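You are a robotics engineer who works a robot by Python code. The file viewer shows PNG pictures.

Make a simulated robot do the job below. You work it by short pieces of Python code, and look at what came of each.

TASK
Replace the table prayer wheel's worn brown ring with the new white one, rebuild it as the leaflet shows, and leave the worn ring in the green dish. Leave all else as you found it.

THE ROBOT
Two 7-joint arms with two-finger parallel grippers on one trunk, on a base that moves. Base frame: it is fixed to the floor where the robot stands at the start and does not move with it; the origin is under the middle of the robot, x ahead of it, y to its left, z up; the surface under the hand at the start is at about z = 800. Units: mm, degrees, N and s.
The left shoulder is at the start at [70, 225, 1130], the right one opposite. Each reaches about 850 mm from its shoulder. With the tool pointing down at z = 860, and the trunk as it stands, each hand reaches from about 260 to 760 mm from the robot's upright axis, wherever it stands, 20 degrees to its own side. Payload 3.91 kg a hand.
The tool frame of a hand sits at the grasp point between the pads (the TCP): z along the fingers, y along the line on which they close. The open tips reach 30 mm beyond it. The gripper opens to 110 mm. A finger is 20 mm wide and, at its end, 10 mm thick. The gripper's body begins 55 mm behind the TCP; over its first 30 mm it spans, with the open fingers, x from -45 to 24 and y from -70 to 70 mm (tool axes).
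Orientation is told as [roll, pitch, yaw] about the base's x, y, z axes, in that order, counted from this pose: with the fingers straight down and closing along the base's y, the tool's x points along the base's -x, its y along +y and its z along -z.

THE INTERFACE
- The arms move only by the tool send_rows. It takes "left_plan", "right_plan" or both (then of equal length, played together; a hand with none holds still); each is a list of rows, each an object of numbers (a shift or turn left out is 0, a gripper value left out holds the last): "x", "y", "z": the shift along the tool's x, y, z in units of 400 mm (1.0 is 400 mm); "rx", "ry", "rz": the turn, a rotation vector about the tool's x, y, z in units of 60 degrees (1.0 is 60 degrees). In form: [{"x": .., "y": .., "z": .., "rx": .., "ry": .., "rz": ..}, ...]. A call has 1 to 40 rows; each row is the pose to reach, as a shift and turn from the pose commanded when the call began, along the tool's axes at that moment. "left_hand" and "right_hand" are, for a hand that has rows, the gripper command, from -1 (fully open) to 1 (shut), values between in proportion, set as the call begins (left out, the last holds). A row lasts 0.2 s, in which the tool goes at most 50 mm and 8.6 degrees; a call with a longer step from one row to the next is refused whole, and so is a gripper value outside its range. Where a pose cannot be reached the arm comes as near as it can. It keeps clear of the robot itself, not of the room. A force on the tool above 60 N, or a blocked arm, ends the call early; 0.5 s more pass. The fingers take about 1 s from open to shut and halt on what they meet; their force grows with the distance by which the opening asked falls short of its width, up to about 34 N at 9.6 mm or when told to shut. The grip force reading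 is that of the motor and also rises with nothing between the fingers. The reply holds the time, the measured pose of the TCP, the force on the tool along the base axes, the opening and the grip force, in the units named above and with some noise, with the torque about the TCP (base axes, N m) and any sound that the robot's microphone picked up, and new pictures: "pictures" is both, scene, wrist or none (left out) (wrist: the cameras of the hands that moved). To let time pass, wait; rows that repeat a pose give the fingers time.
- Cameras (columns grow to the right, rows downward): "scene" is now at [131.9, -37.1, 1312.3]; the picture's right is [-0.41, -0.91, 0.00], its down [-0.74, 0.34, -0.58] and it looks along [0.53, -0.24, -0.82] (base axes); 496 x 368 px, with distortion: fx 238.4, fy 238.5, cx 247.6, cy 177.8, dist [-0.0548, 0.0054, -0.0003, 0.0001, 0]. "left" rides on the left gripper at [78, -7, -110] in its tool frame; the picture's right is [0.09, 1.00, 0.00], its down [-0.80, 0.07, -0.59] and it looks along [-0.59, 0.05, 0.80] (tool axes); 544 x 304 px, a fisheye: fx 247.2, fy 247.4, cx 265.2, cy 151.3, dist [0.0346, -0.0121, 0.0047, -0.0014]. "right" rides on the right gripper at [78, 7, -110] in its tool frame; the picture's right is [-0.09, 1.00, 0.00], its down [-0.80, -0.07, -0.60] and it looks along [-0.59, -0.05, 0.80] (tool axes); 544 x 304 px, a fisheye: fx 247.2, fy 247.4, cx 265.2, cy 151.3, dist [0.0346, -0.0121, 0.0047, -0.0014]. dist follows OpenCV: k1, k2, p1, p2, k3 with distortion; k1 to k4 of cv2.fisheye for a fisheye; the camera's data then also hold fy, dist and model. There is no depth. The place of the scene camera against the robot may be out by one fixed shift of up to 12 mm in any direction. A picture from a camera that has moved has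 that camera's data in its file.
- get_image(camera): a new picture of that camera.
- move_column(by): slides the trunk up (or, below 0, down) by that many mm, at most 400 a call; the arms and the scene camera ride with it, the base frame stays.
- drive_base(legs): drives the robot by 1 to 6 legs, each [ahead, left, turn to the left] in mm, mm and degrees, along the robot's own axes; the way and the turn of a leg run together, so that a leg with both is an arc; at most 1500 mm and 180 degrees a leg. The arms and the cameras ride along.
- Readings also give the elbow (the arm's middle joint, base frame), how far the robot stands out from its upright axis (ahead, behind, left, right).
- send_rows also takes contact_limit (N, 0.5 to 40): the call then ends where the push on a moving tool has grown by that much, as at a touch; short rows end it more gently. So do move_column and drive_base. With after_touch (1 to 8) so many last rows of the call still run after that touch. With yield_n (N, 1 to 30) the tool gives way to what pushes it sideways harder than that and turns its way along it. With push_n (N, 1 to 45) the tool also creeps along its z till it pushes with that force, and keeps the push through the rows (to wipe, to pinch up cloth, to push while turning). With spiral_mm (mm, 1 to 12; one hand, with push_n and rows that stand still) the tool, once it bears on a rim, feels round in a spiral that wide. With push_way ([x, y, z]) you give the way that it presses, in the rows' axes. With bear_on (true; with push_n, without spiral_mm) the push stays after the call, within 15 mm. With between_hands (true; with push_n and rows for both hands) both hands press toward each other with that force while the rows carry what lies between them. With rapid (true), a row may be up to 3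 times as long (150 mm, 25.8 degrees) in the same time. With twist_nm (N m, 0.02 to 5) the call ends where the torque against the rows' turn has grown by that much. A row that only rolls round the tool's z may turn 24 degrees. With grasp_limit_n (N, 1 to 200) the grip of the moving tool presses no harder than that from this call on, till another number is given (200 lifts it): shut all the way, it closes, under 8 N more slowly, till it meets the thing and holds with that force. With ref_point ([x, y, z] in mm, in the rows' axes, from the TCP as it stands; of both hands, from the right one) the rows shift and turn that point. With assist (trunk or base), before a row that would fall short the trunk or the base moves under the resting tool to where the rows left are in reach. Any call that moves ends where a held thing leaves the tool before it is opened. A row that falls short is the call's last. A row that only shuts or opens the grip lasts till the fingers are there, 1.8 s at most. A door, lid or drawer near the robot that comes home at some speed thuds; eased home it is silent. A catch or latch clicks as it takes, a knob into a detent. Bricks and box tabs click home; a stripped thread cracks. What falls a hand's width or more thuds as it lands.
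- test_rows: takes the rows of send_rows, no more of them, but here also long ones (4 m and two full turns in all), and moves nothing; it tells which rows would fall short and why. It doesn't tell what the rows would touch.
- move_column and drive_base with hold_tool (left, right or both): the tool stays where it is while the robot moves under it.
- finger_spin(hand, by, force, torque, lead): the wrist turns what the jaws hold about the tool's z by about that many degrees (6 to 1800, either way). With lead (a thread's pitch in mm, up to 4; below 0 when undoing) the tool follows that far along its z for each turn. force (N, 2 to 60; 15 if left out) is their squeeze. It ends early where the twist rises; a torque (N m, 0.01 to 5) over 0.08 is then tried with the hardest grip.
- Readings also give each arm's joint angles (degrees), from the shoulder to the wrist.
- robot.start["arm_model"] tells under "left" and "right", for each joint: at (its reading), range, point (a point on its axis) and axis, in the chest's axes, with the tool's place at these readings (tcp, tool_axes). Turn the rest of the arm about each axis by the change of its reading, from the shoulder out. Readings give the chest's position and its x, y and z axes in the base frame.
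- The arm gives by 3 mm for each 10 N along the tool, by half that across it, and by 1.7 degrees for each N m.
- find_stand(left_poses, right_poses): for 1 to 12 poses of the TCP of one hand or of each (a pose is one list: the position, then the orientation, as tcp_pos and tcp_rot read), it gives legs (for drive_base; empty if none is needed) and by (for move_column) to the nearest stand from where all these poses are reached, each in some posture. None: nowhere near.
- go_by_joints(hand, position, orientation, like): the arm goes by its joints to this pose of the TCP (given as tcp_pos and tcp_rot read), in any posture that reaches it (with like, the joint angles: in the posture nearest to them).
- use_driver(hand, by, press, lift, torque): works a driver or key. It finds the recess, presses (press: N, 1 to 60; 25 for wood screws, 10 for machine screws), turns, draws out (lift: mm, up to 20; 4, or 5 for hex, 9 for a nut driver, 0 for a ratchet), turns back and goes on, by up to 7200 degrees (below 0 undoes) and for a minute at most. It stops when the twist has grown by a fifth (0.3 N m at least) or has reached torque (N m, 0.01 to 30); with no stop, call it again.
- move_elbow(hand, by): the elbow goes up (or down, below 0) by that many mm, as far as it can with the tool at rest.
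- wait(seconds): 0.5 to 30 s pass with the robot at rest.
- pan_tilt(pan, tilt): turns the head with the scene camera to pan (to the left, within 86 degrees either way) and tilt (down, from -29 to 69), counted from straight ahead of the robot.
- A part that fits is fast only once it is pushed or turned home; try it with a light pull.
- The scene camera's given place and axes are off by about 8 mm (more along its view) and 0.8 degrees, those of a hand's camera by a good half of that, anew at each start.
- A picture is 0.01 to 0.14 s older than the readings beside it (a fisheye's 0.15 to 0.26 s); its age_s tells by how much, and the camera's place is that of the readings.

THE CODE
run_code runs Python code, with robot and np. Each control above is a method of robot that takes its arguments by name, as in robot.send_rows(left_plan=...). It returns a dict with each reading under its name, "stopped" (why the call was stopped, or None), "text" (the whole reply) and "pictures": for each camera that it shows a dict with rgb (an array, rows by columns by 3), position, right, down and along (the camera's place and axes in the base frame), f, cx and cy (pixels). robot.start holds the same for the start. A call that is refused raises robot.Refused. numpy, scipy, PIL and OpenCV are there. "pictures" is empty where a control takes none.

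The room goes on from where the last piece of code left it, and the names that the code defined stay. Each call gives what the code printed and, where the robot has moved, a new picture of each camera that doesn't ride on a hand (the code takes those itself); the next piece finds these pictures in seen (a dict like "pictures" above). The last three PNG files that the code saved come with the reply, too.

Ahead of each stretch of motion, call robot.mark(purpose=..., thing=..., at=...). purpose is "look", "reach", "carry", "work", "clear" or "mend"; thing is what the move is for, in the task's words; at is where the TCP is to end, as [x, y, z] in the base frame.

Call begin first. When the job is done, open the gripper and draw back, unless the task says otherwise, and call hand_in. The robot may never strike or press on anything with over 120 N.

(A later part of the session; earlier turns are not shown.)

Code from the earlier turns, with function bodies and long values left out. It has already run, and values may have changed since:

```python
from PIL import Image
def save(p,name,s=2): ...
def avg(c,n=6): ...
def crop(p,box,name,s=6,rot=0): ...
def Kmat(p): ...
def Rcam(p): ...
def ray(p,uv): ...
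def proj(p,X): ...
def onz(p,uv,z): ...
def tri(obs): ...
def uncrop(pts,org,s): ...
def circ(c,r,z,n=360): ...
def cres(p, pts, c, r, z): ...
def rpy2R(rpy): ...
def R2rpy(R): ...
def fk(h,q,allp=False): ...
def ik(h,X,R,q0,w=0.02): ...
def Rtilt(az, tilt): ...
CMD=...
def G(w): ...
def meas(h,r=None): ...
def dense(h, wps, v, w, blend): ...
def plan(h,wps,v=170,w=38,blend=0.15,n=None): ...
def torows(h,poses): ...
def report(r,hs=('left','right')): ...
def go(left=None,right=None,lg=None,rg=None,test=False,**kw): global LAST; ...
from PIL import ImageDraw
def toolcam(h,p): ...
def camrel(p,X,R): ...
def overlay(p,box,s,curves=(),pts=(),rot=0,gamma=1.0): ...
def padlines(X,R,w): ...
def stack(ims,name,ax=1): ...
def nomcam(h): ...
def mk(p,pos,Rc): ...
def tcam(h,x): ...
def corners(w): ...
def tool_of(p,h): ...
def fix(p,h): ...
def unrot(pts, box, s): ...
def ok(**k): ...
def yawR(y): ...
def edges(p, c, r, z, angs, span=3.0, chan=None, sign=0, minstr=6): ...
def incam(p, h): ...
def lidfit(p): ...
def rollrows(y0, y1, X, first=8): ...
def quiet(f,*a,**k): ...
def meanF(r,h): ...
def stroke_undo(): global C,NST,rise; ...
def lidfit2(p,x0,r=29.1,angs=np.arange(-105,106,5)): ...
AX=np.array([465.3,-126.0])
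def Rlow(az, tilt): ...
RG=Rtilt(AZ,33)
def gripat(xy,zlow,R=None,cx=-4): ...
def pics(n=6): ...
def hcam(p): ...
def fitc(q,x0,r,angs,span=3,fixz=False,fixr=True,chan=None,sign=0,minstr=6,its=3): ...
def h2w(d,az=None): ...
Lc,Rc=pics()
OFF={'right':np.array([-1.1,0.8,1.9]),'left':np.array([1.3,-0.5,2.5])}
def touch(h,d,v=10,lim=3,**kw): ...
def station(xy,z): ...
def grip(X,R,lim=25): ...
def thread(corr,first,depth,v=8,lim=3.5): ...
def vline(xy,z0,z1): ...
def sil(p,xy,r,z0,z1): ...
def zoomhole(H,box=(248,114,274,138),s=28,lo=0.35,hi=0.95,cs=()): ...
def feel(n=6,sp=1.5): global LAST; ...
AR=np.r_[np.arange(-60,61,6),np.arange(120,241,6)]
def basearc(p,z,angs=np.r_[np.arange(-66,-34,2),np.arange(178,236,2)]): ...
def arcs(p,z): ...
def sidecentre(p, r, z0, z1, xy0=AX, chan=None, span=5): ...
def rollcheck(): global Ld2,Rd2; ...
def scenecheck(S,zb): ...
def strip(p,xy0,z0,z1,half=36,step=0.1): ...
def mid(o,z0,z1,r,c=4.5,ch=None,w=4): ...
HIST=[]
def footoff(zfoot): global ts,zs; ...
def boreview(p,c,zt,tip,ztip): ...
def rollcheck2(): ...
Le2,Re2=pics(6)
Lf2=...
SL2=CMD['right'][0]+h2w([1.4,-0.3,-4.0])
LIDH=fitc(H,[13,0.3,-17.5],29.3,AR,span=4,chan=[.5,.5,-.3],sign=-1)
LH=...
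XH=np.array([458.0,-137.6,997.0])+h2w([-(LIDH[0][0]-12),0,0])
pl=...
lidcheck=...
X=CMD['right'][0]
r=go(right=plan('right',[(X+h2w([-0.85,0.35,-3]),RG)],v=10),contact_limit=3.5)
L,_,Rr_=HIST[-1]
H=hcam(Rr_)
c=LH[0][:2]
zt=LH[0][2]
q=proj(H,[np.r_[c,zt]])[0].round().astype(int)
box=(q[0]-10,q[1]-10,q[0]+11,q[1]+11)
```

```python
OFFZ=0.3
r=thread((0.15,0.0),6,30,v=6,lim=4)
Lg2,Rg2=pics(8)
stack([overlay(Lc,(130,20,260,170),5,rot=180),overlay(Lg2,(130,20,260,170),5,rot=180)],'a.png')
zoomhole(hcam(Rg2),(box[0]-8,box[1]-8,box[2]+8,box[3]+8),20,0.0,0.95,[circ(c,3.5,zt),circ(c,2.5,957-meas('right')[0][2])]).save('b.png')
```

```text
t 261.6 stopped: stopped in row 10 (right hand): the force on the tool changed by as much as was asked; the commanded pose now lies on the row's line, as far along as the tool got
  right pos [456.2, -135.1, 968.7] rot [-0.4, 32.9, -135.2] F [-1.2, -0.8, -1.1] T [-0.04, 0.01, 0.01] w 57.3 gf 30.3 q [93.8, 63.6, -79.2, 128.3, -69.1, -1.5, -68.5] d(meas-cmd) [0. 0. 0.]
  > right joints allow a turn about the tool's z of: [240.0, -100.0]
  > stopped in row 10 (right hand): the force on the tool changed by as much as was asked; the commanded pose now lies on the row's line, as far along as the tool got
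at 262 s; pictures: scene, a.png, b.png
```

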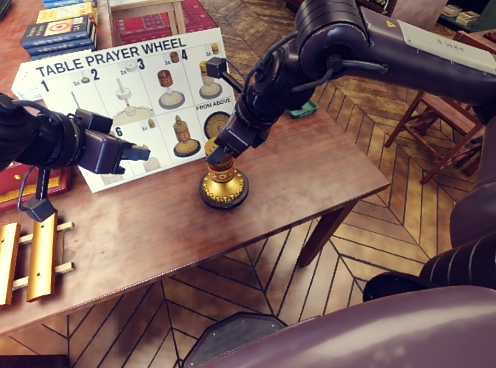

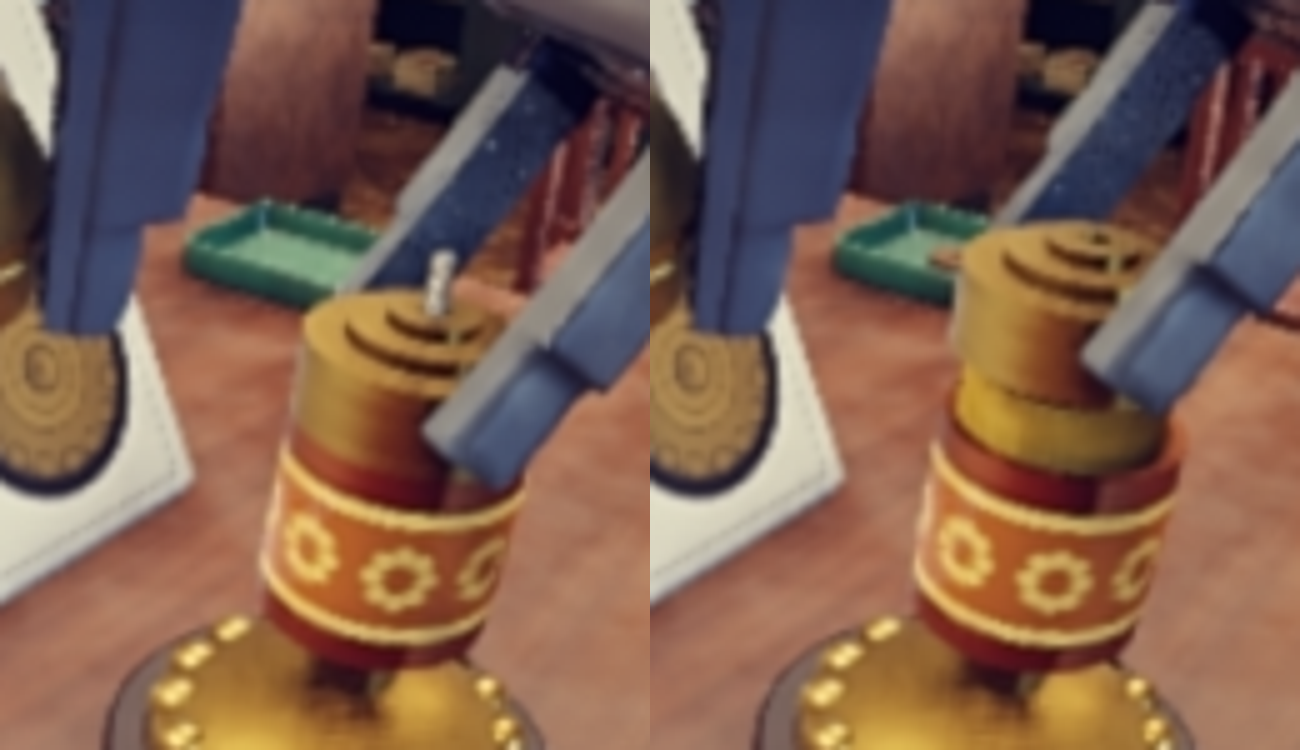

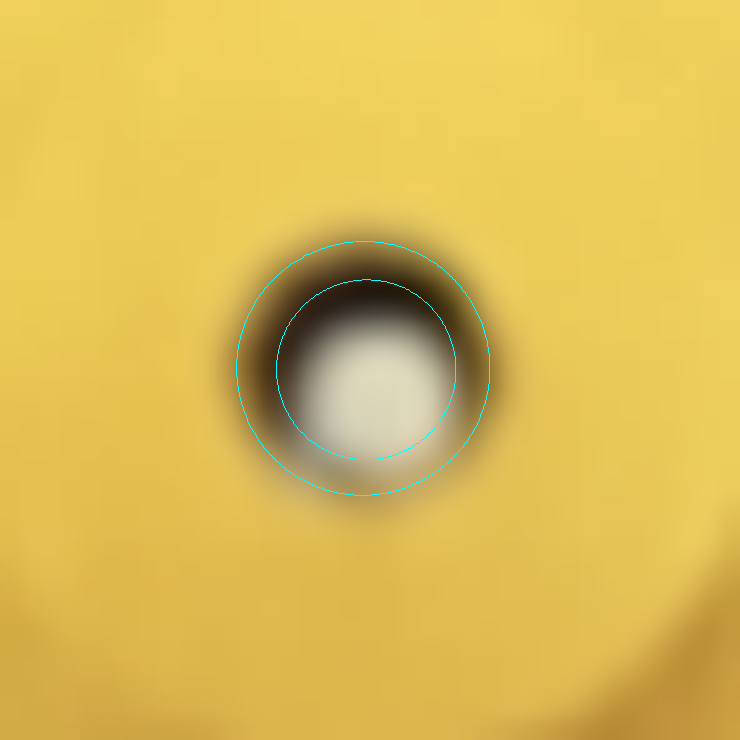

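```python
Lh2=fix(avg('left',20),'left'); Sg2=avg('scene',20)
def showstrip(p,z0,z1,lines,half=40,sc=12):
    ts,zs,o,n=strip(p,AX,z0,z1,half=half)
    im=Image.fromarray((o**0.8*255).astype(np.uint8)).resize((2*half*sc,int((z1-z0)*sc))); d=ImageDraw.Draw(im)
    for t in lines: d.line([((half+t)*sc,0),((half+t)*sc,im.height)],fill=(0,255,255))
    return im
stack([showstrip(Lh2,895,970,[],sc=11),showstrip(Lf2,895,970,[],sc=11)],'a.png')
showstrip(Sg2,860,970,[],sc=9).save('b.png')
H=hcam(Re2); print('roll',fitc(H,[11,0.3,-17.3],24.7,AR,span=3)[0],'tip',onz(H,uncrop([(284,344)],(200,60),5)[0],957-951.2))
```

```text
roll [ 10.93   0.33 -16.43  24.7 ] tip [10.25  0.23  5.8 ]
at 262 s; pictures: a.png, b.png
```

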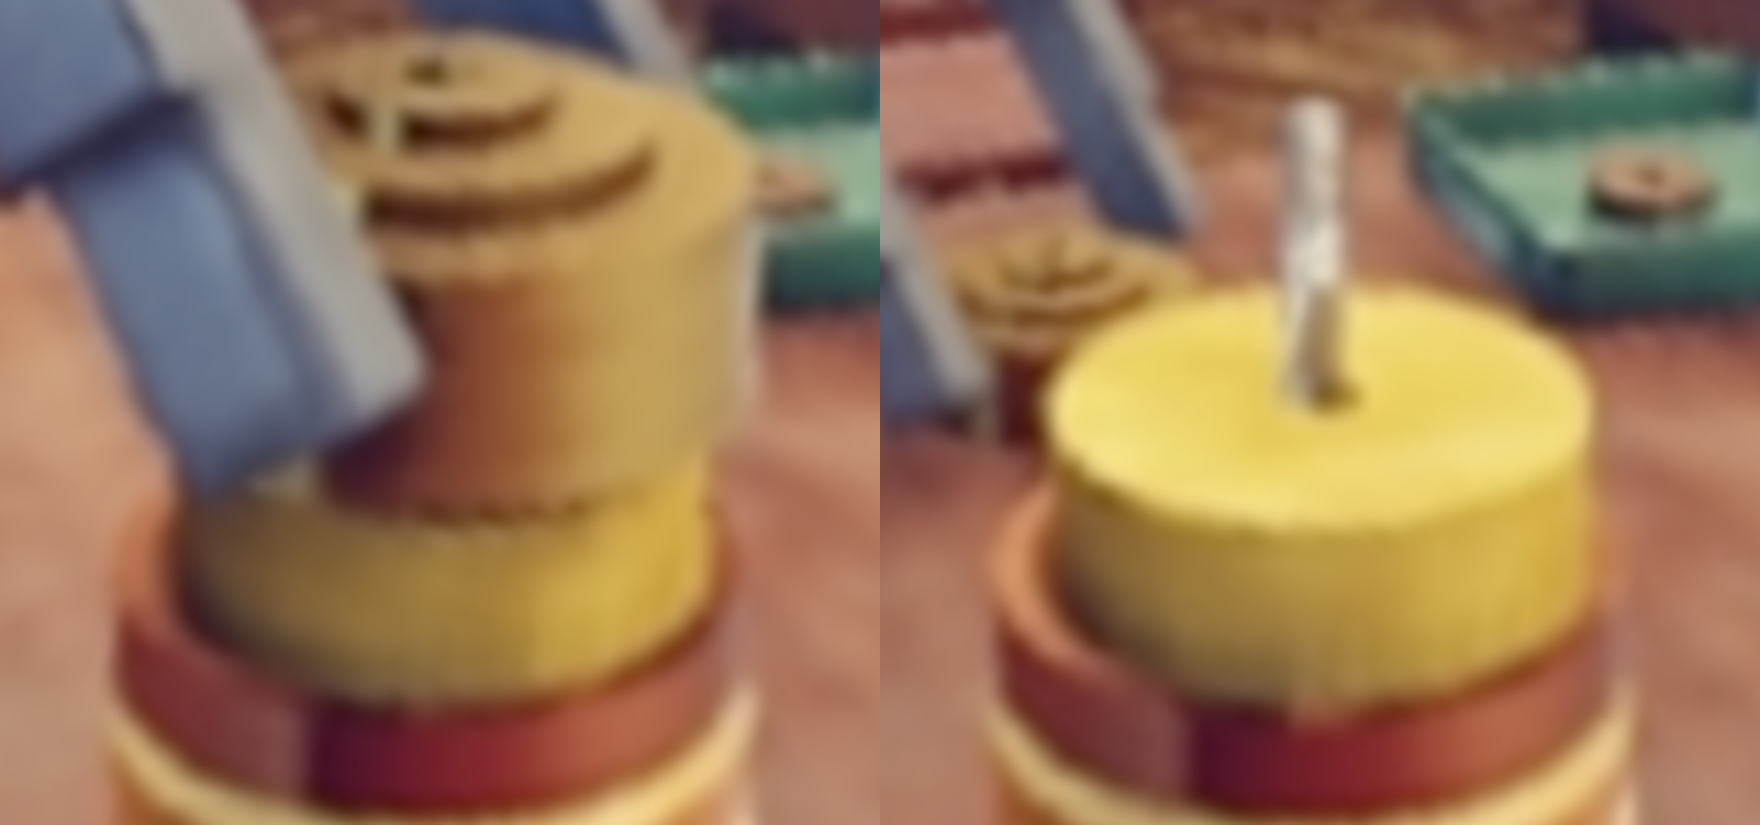

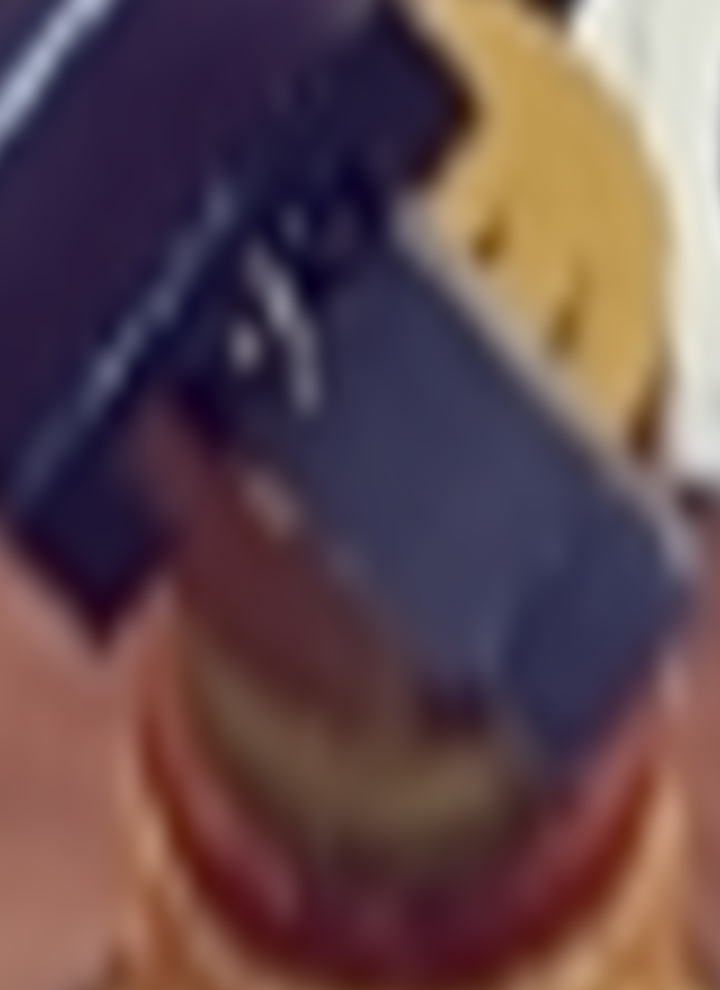

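```python
X0=CMD['right'][0].copy()
r=go(right=[(X0+h2w([-0.5,-0.25,0.0]),RG)])
r=thread((0,0),6,21,v=6,lim=4.5)
Lg2,Rg2=pics(8)
stack([overlay(Lc,(130,20,260,170),5,rot=180),overlay(Lg2,(130,20,260,170),5,rot=180)],'a.png')
zoomhole(hcam(Rg2),(box[0]-8,box[1]-8,box[2]+8,box[3]+8),20,0.0,0.95,[circ(c,3.5,zt),circ(c,2.5,957-meas('right')[0][2])]).save('b.png')
```

```text
t 262.1 stopped: None
  right pos [457.6, -134.9, 969.1] rot [-0.4, 32.9, -135.2] F [0.4, -0.1, -1.2] T [-0.02, 0.0, 0.02] w 57.3 gf 30.4 q [93.7, 63.8, -79.2, 128.4, -69.0, -1.4, -68.7] d(meas-cmd) [-0.41  3.25  0.42]
  > right joints allow a turn about the tool's z of: [240.0, -100.0]
t 264.3 stopped: stopped in row 8 (right hand): the force on the tool changed by as much as was asked; the commanded pose now lies on the row's line, as far along as the tool got
  right pos [456.7, -135.5, 963.0] rot [-0.4, 32.9, -135.2] F [-0.8, 0.2, -0.2] T [0.01, 0.01, 0.02] w 57.3 gf 30.4 q [92.9, 64.0, -79.5, 128.6, -68.4, -2.3, -69.0] d(meas-cmd) [0. 0. 0.]
  > right joints allow a turn about the tool's z of: [240.0, -100.0]
  > stopped in row 8 (right hand): the force on the tool changed by as much as was asked; the commanded pose now lies on the row's line, as far along as the tool got
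at 264 s; pictures: scene, a.png, b.png
```

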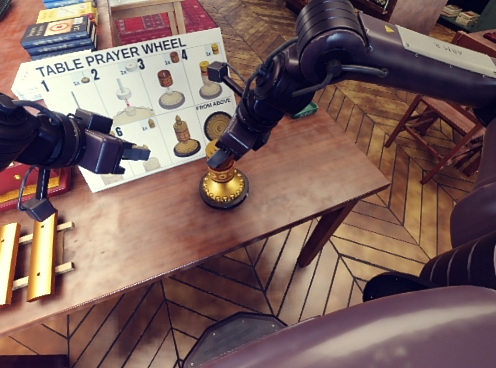

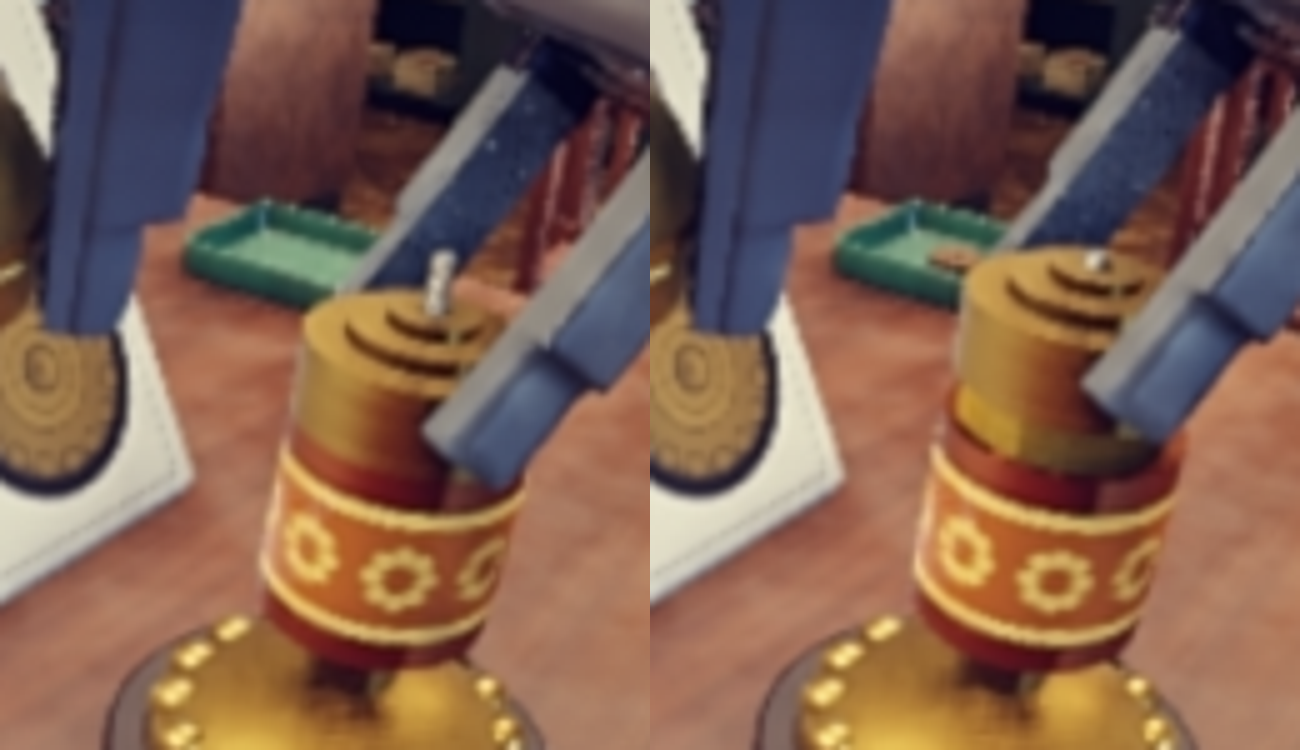

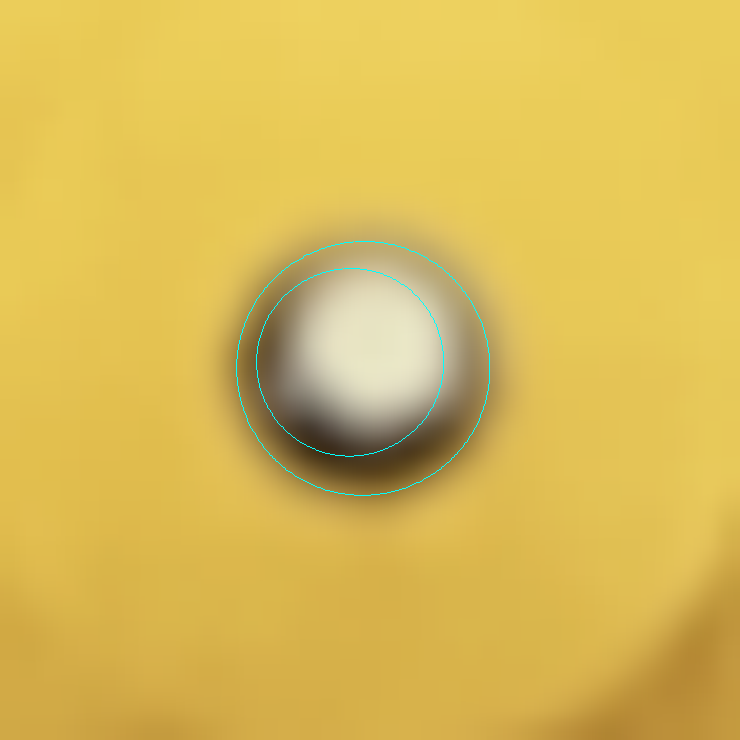

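```python
X0=CMD['right'][0].copy()
r=go(right=[(X0+h2w([0.3,-0.5,0.0]),RG)])
r=thread((0,0),6,15,v=6,lim=4.5)
Lg2,Rg2=pics(8)
stack([overlay(Lc,(130,20,260,170),5,rot=180),overlay(Lg2,(130,20,260,170),5,rot=180)],'a.png')
zoomhole(hcam(Rg2),(box[0]-8,box[1]-8,box[2]+8,box[3]+8),20,0.0,0.95,[circ(c,3.5,zt),circ(c,2.5,957-meas('right')[0][2])]).save('b.png')
```

```text
t 264.8 stopped: None
  right pos [456.8, -136.3, 962.3] rot [-0.5, 32.9, -135.3] F [-0.7, 0.0, -1.1] T [-0.02, 0.03, 0.03] w 57.3 gf 30.2 q [92.7, 64.0, -79.6, 128.4, -68.2, -2.4, -69.3] d(meas-cmd) [-1.78  2.   -0.45]
  > right joints allow a turn about the tool's z of: [240.0, -100.0]
t 267.8 stopped: stopped in row 12 (right hand): the force on the tool changed by as much as was asked; the commanded pose now lies on the row's line, as far along as the tool got
  right pos [456.9, -136.7, 952.8] rot [-0.4, 33.2, -135.3] F [-0.2, -0.1, -0.2] T [0.0, 0.02, 0.0] w 57.3 gf 31.0 q [91.2, 64.5, -80.2, 128.6, -66.8, -3.8, -70.4] d(meas-cmd) [0. 0. 0.]
  > right joints allow a turn about the tool's z of: [240.0, -100.0]
  > stopped in row 12 (right hand): the force on the tool changed by as much as was asked; the commanded pose now lies on the row's line, as far along as the tool got
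at 268 s; pictures: scene, a.png, b.png
```

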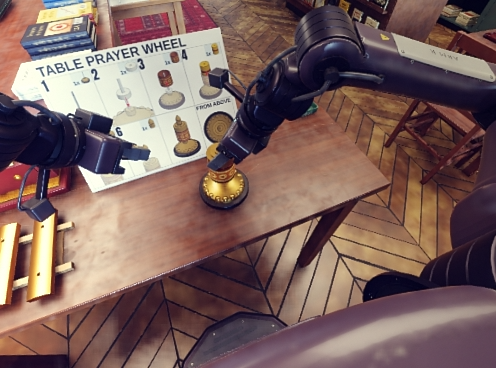

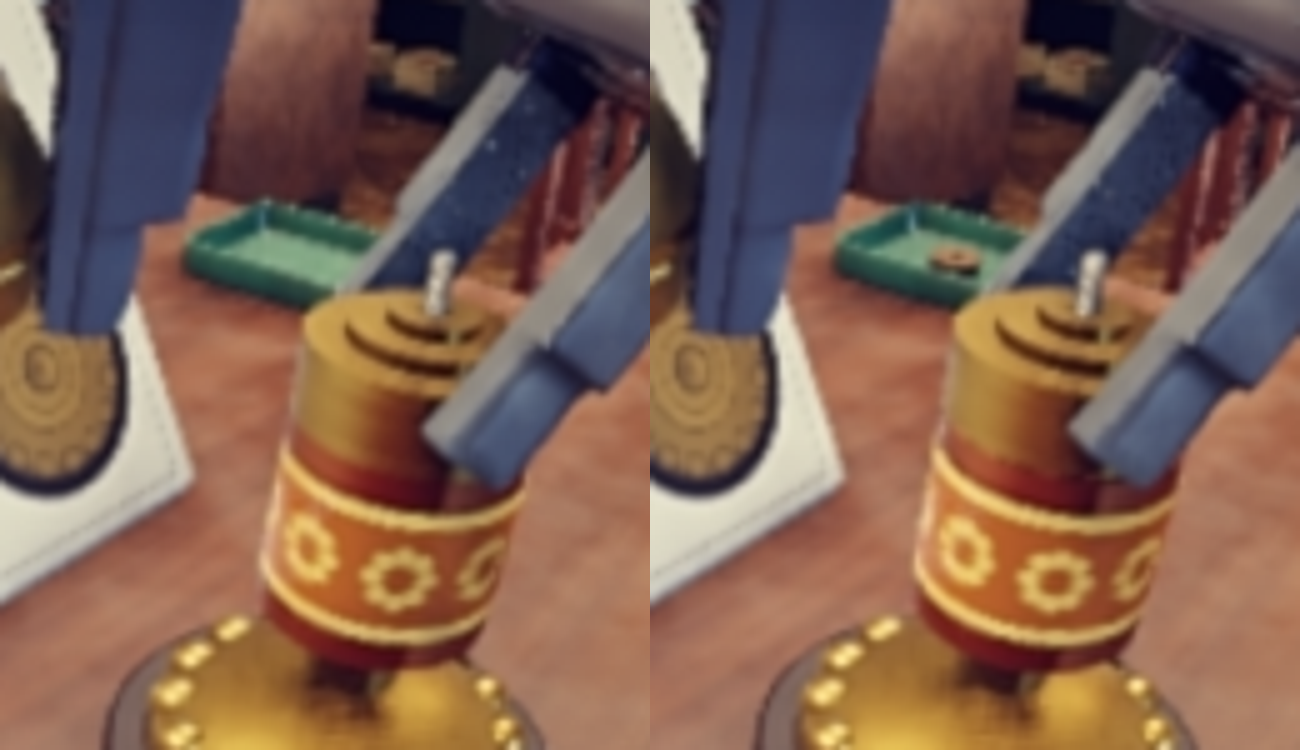

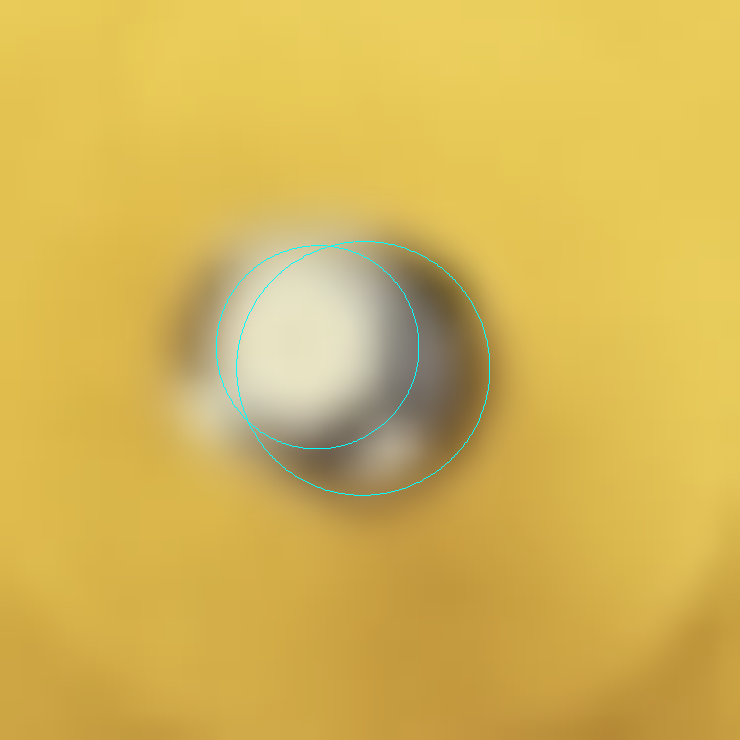

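```python
X0=CMD['right'][0].copy(); Rc0=rpy2R([-0.3,33.0,-135.25]); CMD['right']=(X0,Rc0)
REST=(np.array([430,-325,990.]),Rtilt(10,30))
robot.mark(purpose='clear',thing="prayer wheel's lid",at=list(REST[0]))
r=go(right=[CMD['right']],rg=84)
Li2,Ri2=pics(8); H=hcam(Ri2); z=meas('right')[0][2]
print('lid',fitc(H,[12,0.4,938-z],29.3,np.r_[np.arange(-25,130,5)],span=3,fixz=True,fixr=False,chan=[.5,.5,-.3],sign=-1))
zoomhole(H,(box[0]-8,box[1]-8,box[2]+8,box[3]+8),20,0.0,0.95,[circ(c,3.5,zt),circ(c,2.5,957-z)]).save('b.png')
pR=plan('right',[(X0+h2w([-8,0,16]),Rc0,80),(X0+h2w([-45,-6,32]),Rtilt(42,33),150),REST],v=190)
XFH=np.array([463.9,-126.0,995.5])
pL=plan('left',[((465,-70,1022),Rlow(-24,10)),(XFH+[0,0,20],yawR(345),120),(XFH,yawR(345),35)])
pL=[CMD['left']]*5+pL
print(len(pR),len(pL))
if ok(left=pL,right=pR):
    robot.mark(purpose='carry',thing="prayer wheel's finial",at=[463.9,-126.0,980])
    r=go(left=pL,right=pR)
    Lj2,Rj2=pics(10)
    print('lid in left frame',lidfit2(Lj2,[0,0,61]))
    stack([overlay(Lj2,(215,50,325,170),8,rot=180,gamma=0.8),overlay(Rj2,(0,0,200,200),5)],'a.png')
```

```text
t 268.5 stopped: None
  right pos [457.1, -136.8, 953.1] rot [-0.5, 33.1, -135.3] F [-0.3, 0.2, 0.2] T [-0.03, -0.01, 0.04] w 84.0 gf 0.0 q [91.3, 64.4, -80.2, 128.5, -66.8, -3.7, -70.4] d(meas-cmd) [-1.48  1.5   0.55]
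  > left_mean force: [0.32, -0.01, -0.79]
  > right_mean force: [0.0, 0.15, -0.18]
  > right joints allow a turn about the tool's z of: [240.0, -100.0]
lid (array([ 11.81,   0.65, -15.1 ,  28.92]), 31, 0.08657123410640127)
10 18
18 rows: every row is in reach
t 273.0 stopped: None
  left pos [465.4, -124.8, 997.7] rot [0.0, -0.1, -15.6] F [0.4, -0.1, -1.3] T [0.02, -0.01, 0.02] w 21.9 gf 33.5 q [127.0, -14.5, -113.3, 69.6, -71.7, 44.5, 158.4] d(meas-cmd) [1.5 1.2 2.2]
  right pos [429.8, -323.2, 988.6] rot [0.2, 30.1, -169.6] F [0.3, -0.6, -0.6] T [0.0, 0.0, -0.03] w 84.0 gf 0.0 q [94.5, 89.2, -71.5, 132.5, -81.7, -1.4, -56.3] d(meas-cmd) [-0.2  1.8 -1.4]
  > left joints allow a turn about the tool's z of: [30.0, -20.0]
  > right joints allow a turn about the tool's z of: [220.0, -110.0]
lid in left frame [-0.99 -1.95 62.52]
at 273 s; pictures: scene, b.png, a.png
```

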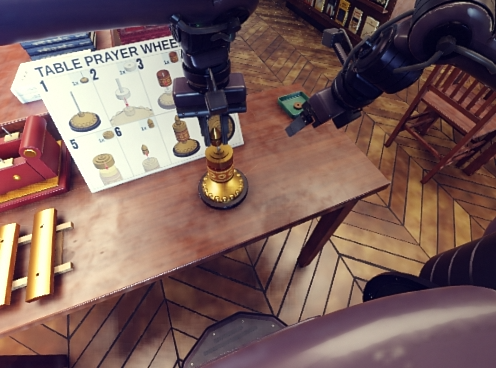

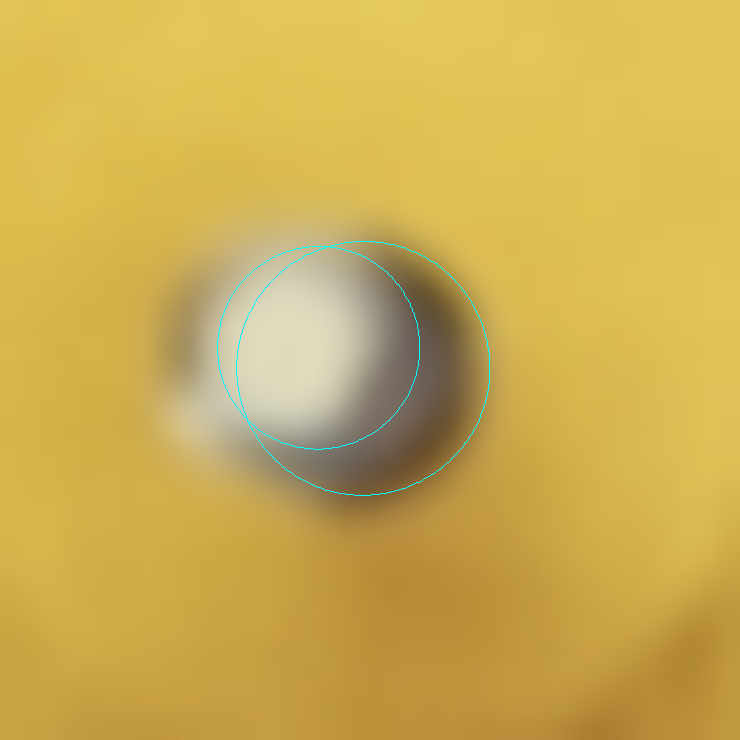

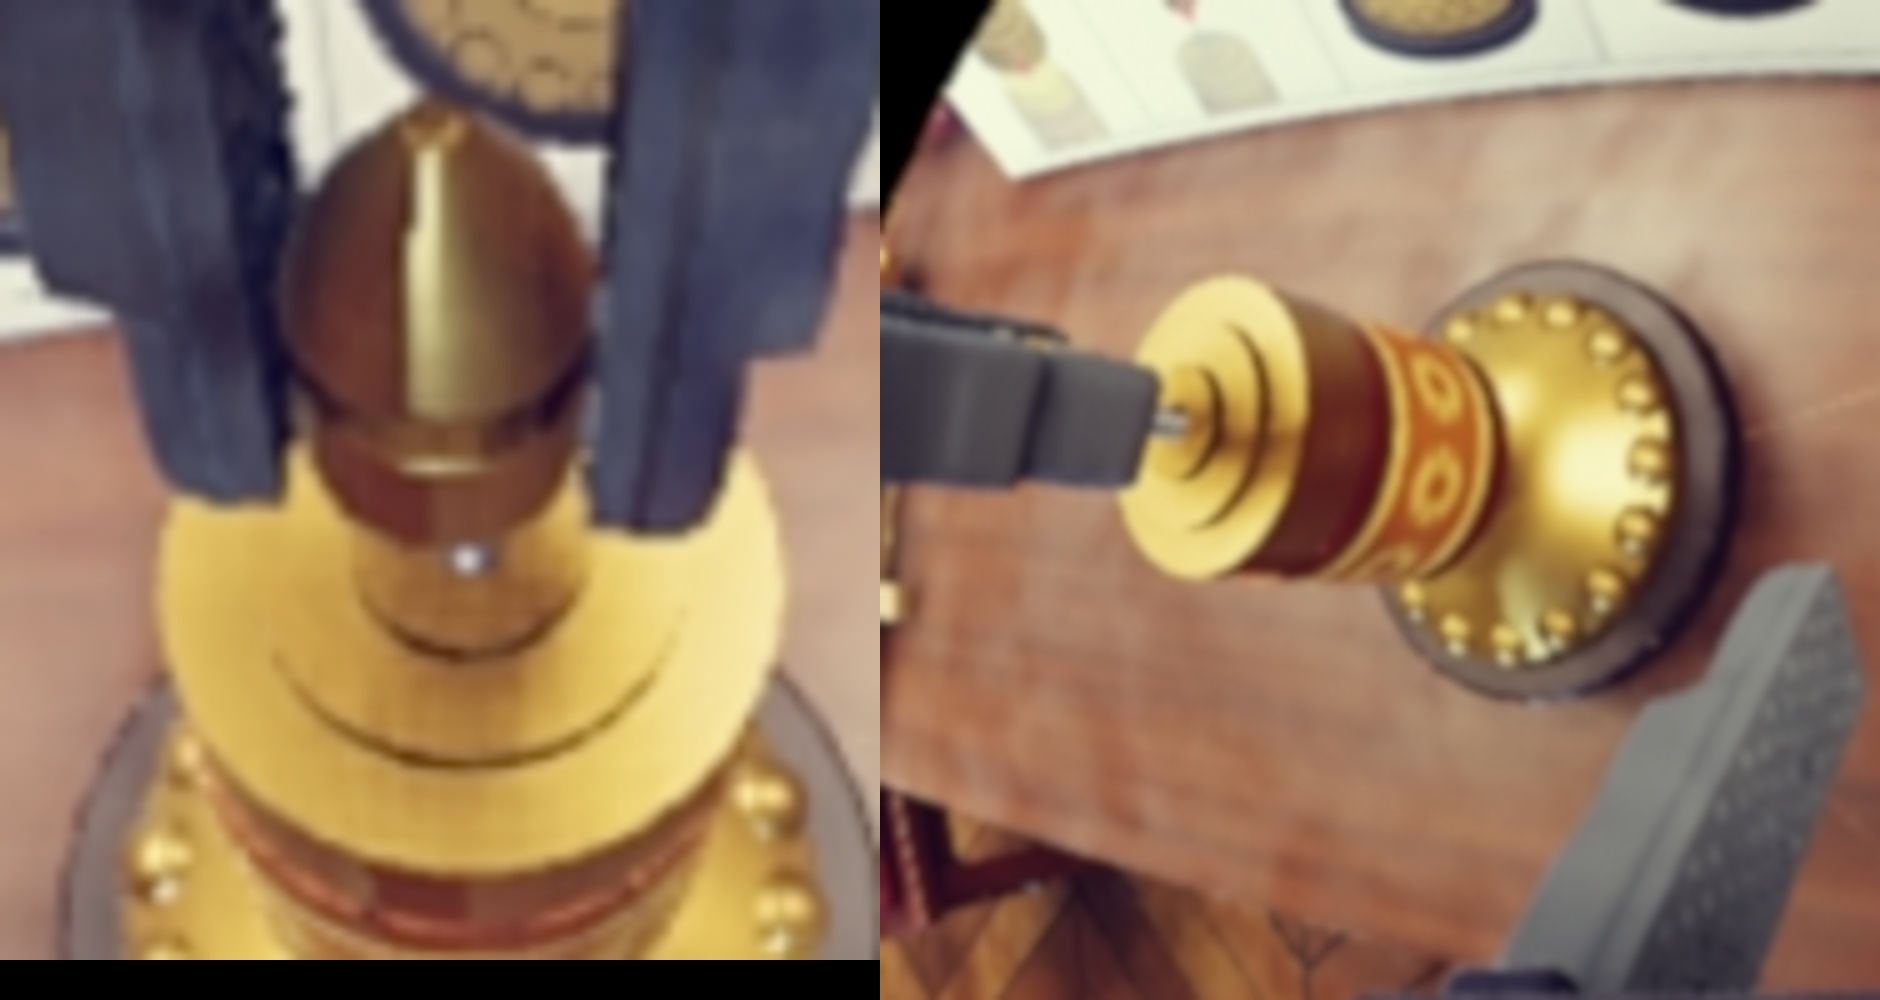

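```python
ECC=np.array([0.5,0.3])
def fincheck(z0):
    p=fix(avg('left',8),'left'); x=lidfit2(p,[0,0,z0]); o=x[:2]+ECC-[-0.09,0.12]
    w=CMD['left'][1]@np.r_[o,0]; print('lid',x,'offset tool',o,'world',w[:2]); q=incam(p,'left')
    overlay(q,(235,70,305,150),11,[circ(x[:2]+ECC,2.5,x[2]-6),circ((-0.09,0.12),11,34.6)],rot=180,gamma=0.8).save('a.png'); return w,x
X0,R=CMD['left']
r=go(left=plan('left',[(X0+[-0.05,-1.5,-5.5],R)],v=12))
w,x=fincheck(57)
```

```text
t 274.2 stopped: None
  left pos [464.9, -127.3, 992.6] rot [0.0, -0.1, -15.7] F [1.7, -0.4, -1.0] T [0.01, 0.02, -0.01] w 21.9 gf 34.3 q [126.4, -14.7, -113.2, 69.6, -71.5, 43.9, 158.7] d(meas-cmd) [1.05 0.2  2.6 ]
  > left joints allow a turn about the tool's z of: [30.0, -20.0]
lid [-1.94 -1.21 58.23] offset tool [-1.35 -1.03] world [ 1.04 -1.34]
at 274 s; pictures: scene, a.png
```

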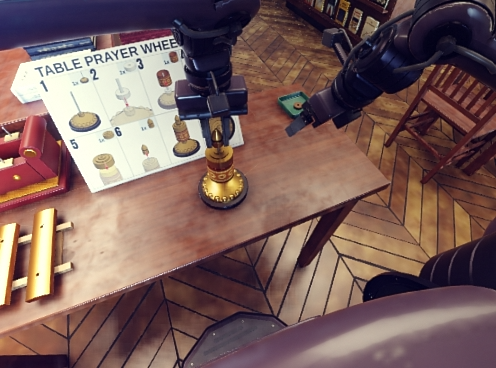

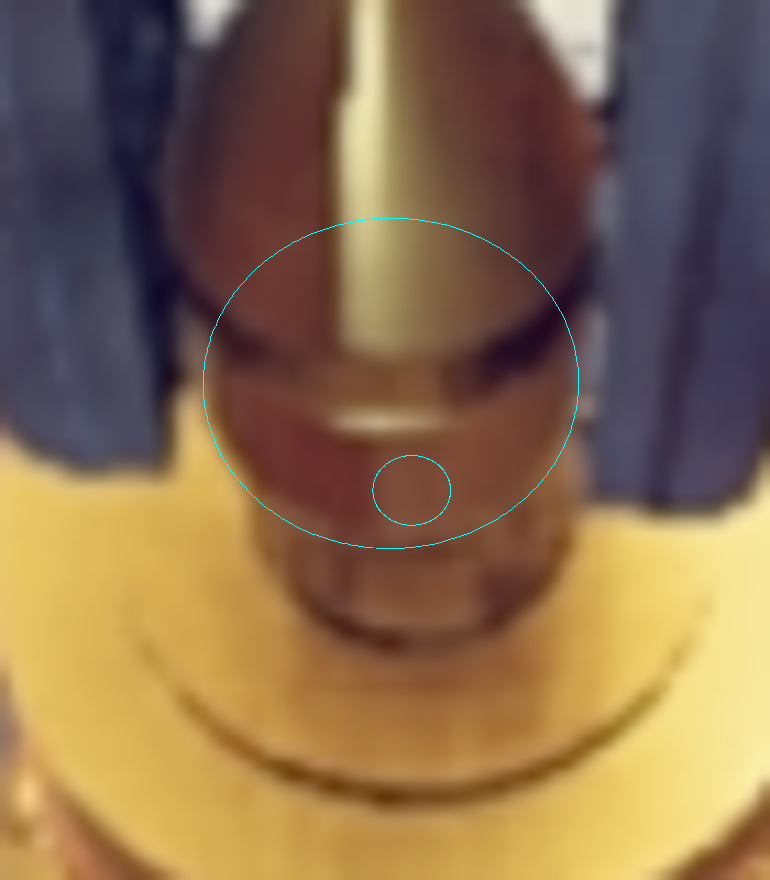

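```python
X0,R=CMD['left']
r=go(left=plan('left',[(X0+[0.8,-1.2,-2.3],R)],v=10))
w,x=fincheck(55.5)
```

```text
t 275.0 stopped: None
  left pos [466.4, -128.6, 990.7] rot [0.0, -0.1, -15.7] F [-0.2, -0.2, -0.4] T [-0.02, 0.02, 0.0] w 21.9 gf 34.0 q [126.1, -15.0, -113.3, 69.3, -71.4, 43.7, 158.8] d(meas-cmd) [1.75 0.1  3.  ]
  > left joints allow a turn about the tool's z of: [20.0, -20.0]
lid [-0.84  0.38 55.23] offset tool [-0.25  0.56] world [0.38 0.48]
at 275 s; pictures: scene, a.png
```

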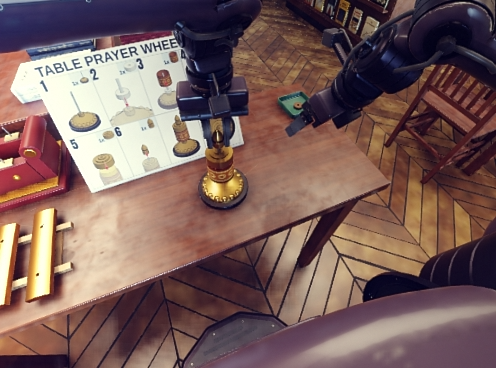

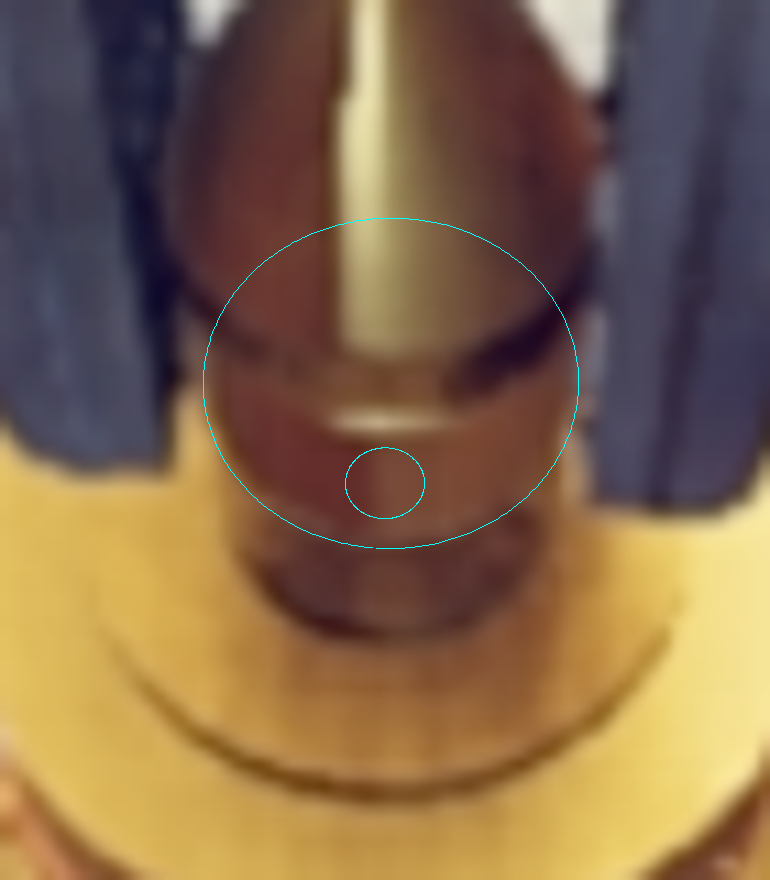

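```python
OFF['left']=np.array([1.5,0.2,2.8])
r=touch('left',[0.5,0.7,-13],v=6,lim=4)
print(CMD['left'][0])
w,x=fincheck(47)
```

```text
t 276.4 stopped: stopped in row 4 (left hand): the force on the tool changed by as much as was asked; the commanded pose now lies on the row's line, as far along as the tool got
  left pos [465.3, -128.2, 988.4] rot [0.1, -0.1, -15.6] F [0.5, 1.4, -0.2] T [0.02, -0.03, 0.02] w 21.9 gf 34.4 q [125.9, -15.0, -113.2, 69.4, -71.4, 43.3, 158.9] d(meas-cmd) [0. 0. 0.]
  > left joints allow a turn about the tool's z of: [30.0, -20.0]
  > stopped in row 4 (left hand): the force on the tool changed by as much as was asked; the commanded pose now lies on the row's line, as far along as the tool got
[ 464.73 -128.59  985.7 ]
lid [-0.56  0.63 53.18] offset tool [0.03 0.81] world [0.18 0.79]
at 276 s; pictures: scene, a.png
```

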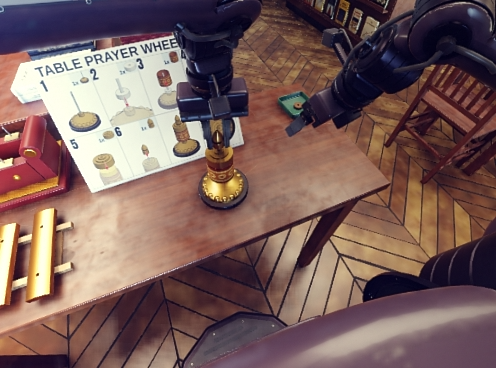

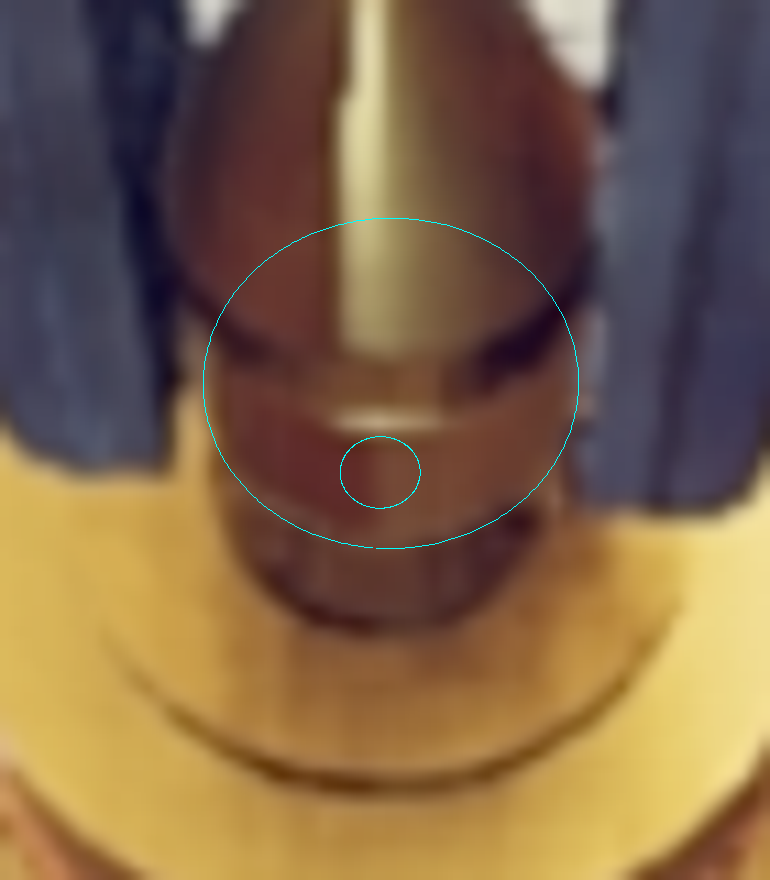

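```python
X0,R=CMD['left']
r=go(left=[(X0+[0.15,0.9,0.2],R)])
w,x=fincheck(53)
if np.linalg.norm(w[:2])<0.55:
    r=touch('left',[0,0,-11],v=6,lim=4)
    w,x=fincheck(x[2]-(988.5-meas('left')[0][2]))
```

```text
t 276.6 stopped: None
  left pos [465.1, -128.0, 988.5] rot [0.1, -0.1, -15.7] F [0.3, 0.4, -1.1] T [0.01, -0.01, 0.03] w 21.9 gf 34.1 q [125.9, -14.9, -113.2, 69.5, -71.4, 43.3, 158.9] d(meas-cmd) [ 0.22 -0.31  2.6 ]
  > left joints allow a turn about the tool's z of: [30.0, -20.0]
lid [-0.6   0.63 53.17] offset tool [-0.01  0.81] world [0.22 0.78]
at 277 s; pictures: scene, a.png
```

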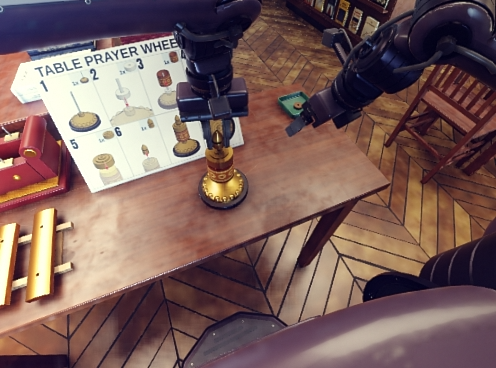

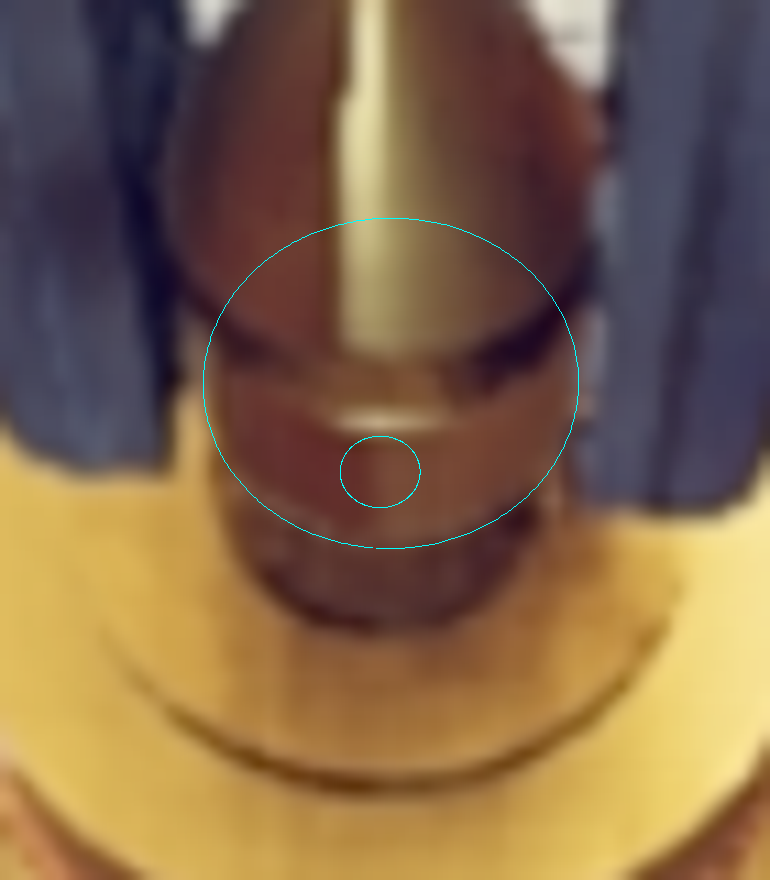

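```python
w,x=fincheck(53)
```

```text
lid [-0.59  0.63 53.15] offset tool [-0.    0.81] world [0.21 0.78]
at 277 s; pictures: a.png
```

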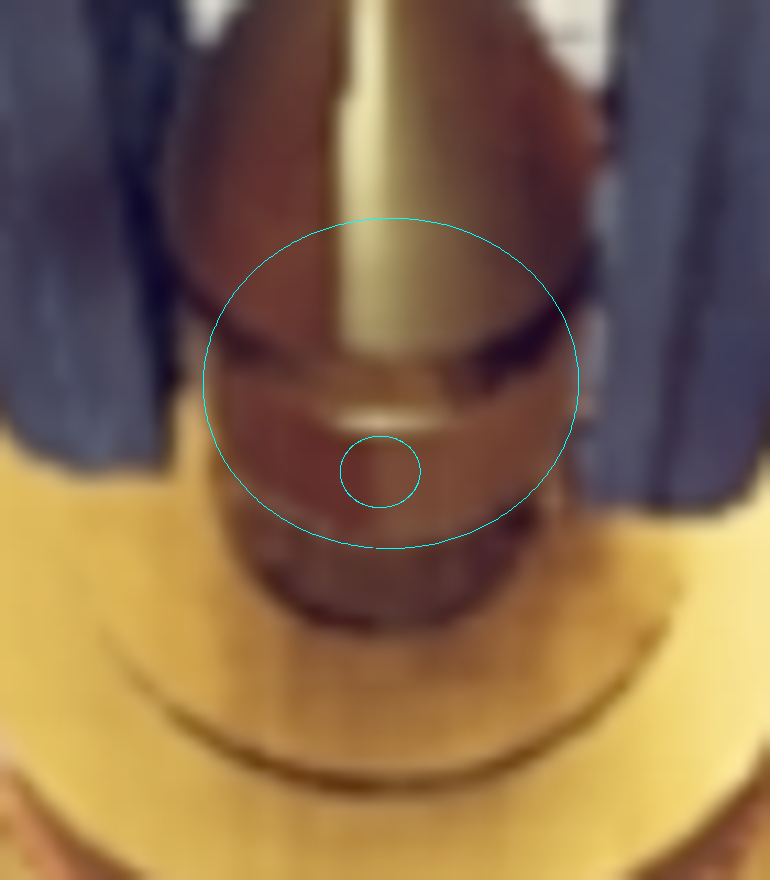

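```python
r=touch('left',[0,0.2,-11],v=5,lim=4)
w,x=fincheck(53.2-(988.5-meas('left')[0][2]))
```

```text
t 279.0 stopped: stopped in row 9 (left hand): the force on the tool changed by as much as was asked; the commanded pose now lies on the row's line, as far along as the tool got
  left pos [465.8, -127.4, 981.4] rot [0.0, -0.1, -15.7] F [0.6, -2.0, -0.7] T [0.02, -0.01, -0.02] w 21.9 gf 34.0 q [124.9, -14.5, -113.3, 70.0, -70.9, 42.3, 159.2] d(meas-cmd) [0. 0. 0.]
  > left joints allow a turn about the tool's z of: [40.0, -20.0]
  > stopped in row 9 (left hand): the force on the tool changed by as much as was asked; the commanded pose now lies on the row's line, as far along as the tool got
lid [-0.48 -0.24 45.79] offset tool [ 0.11 -0.06] world [-0.12 -0.03]
at 279 s; pictures: scene, a.png
```

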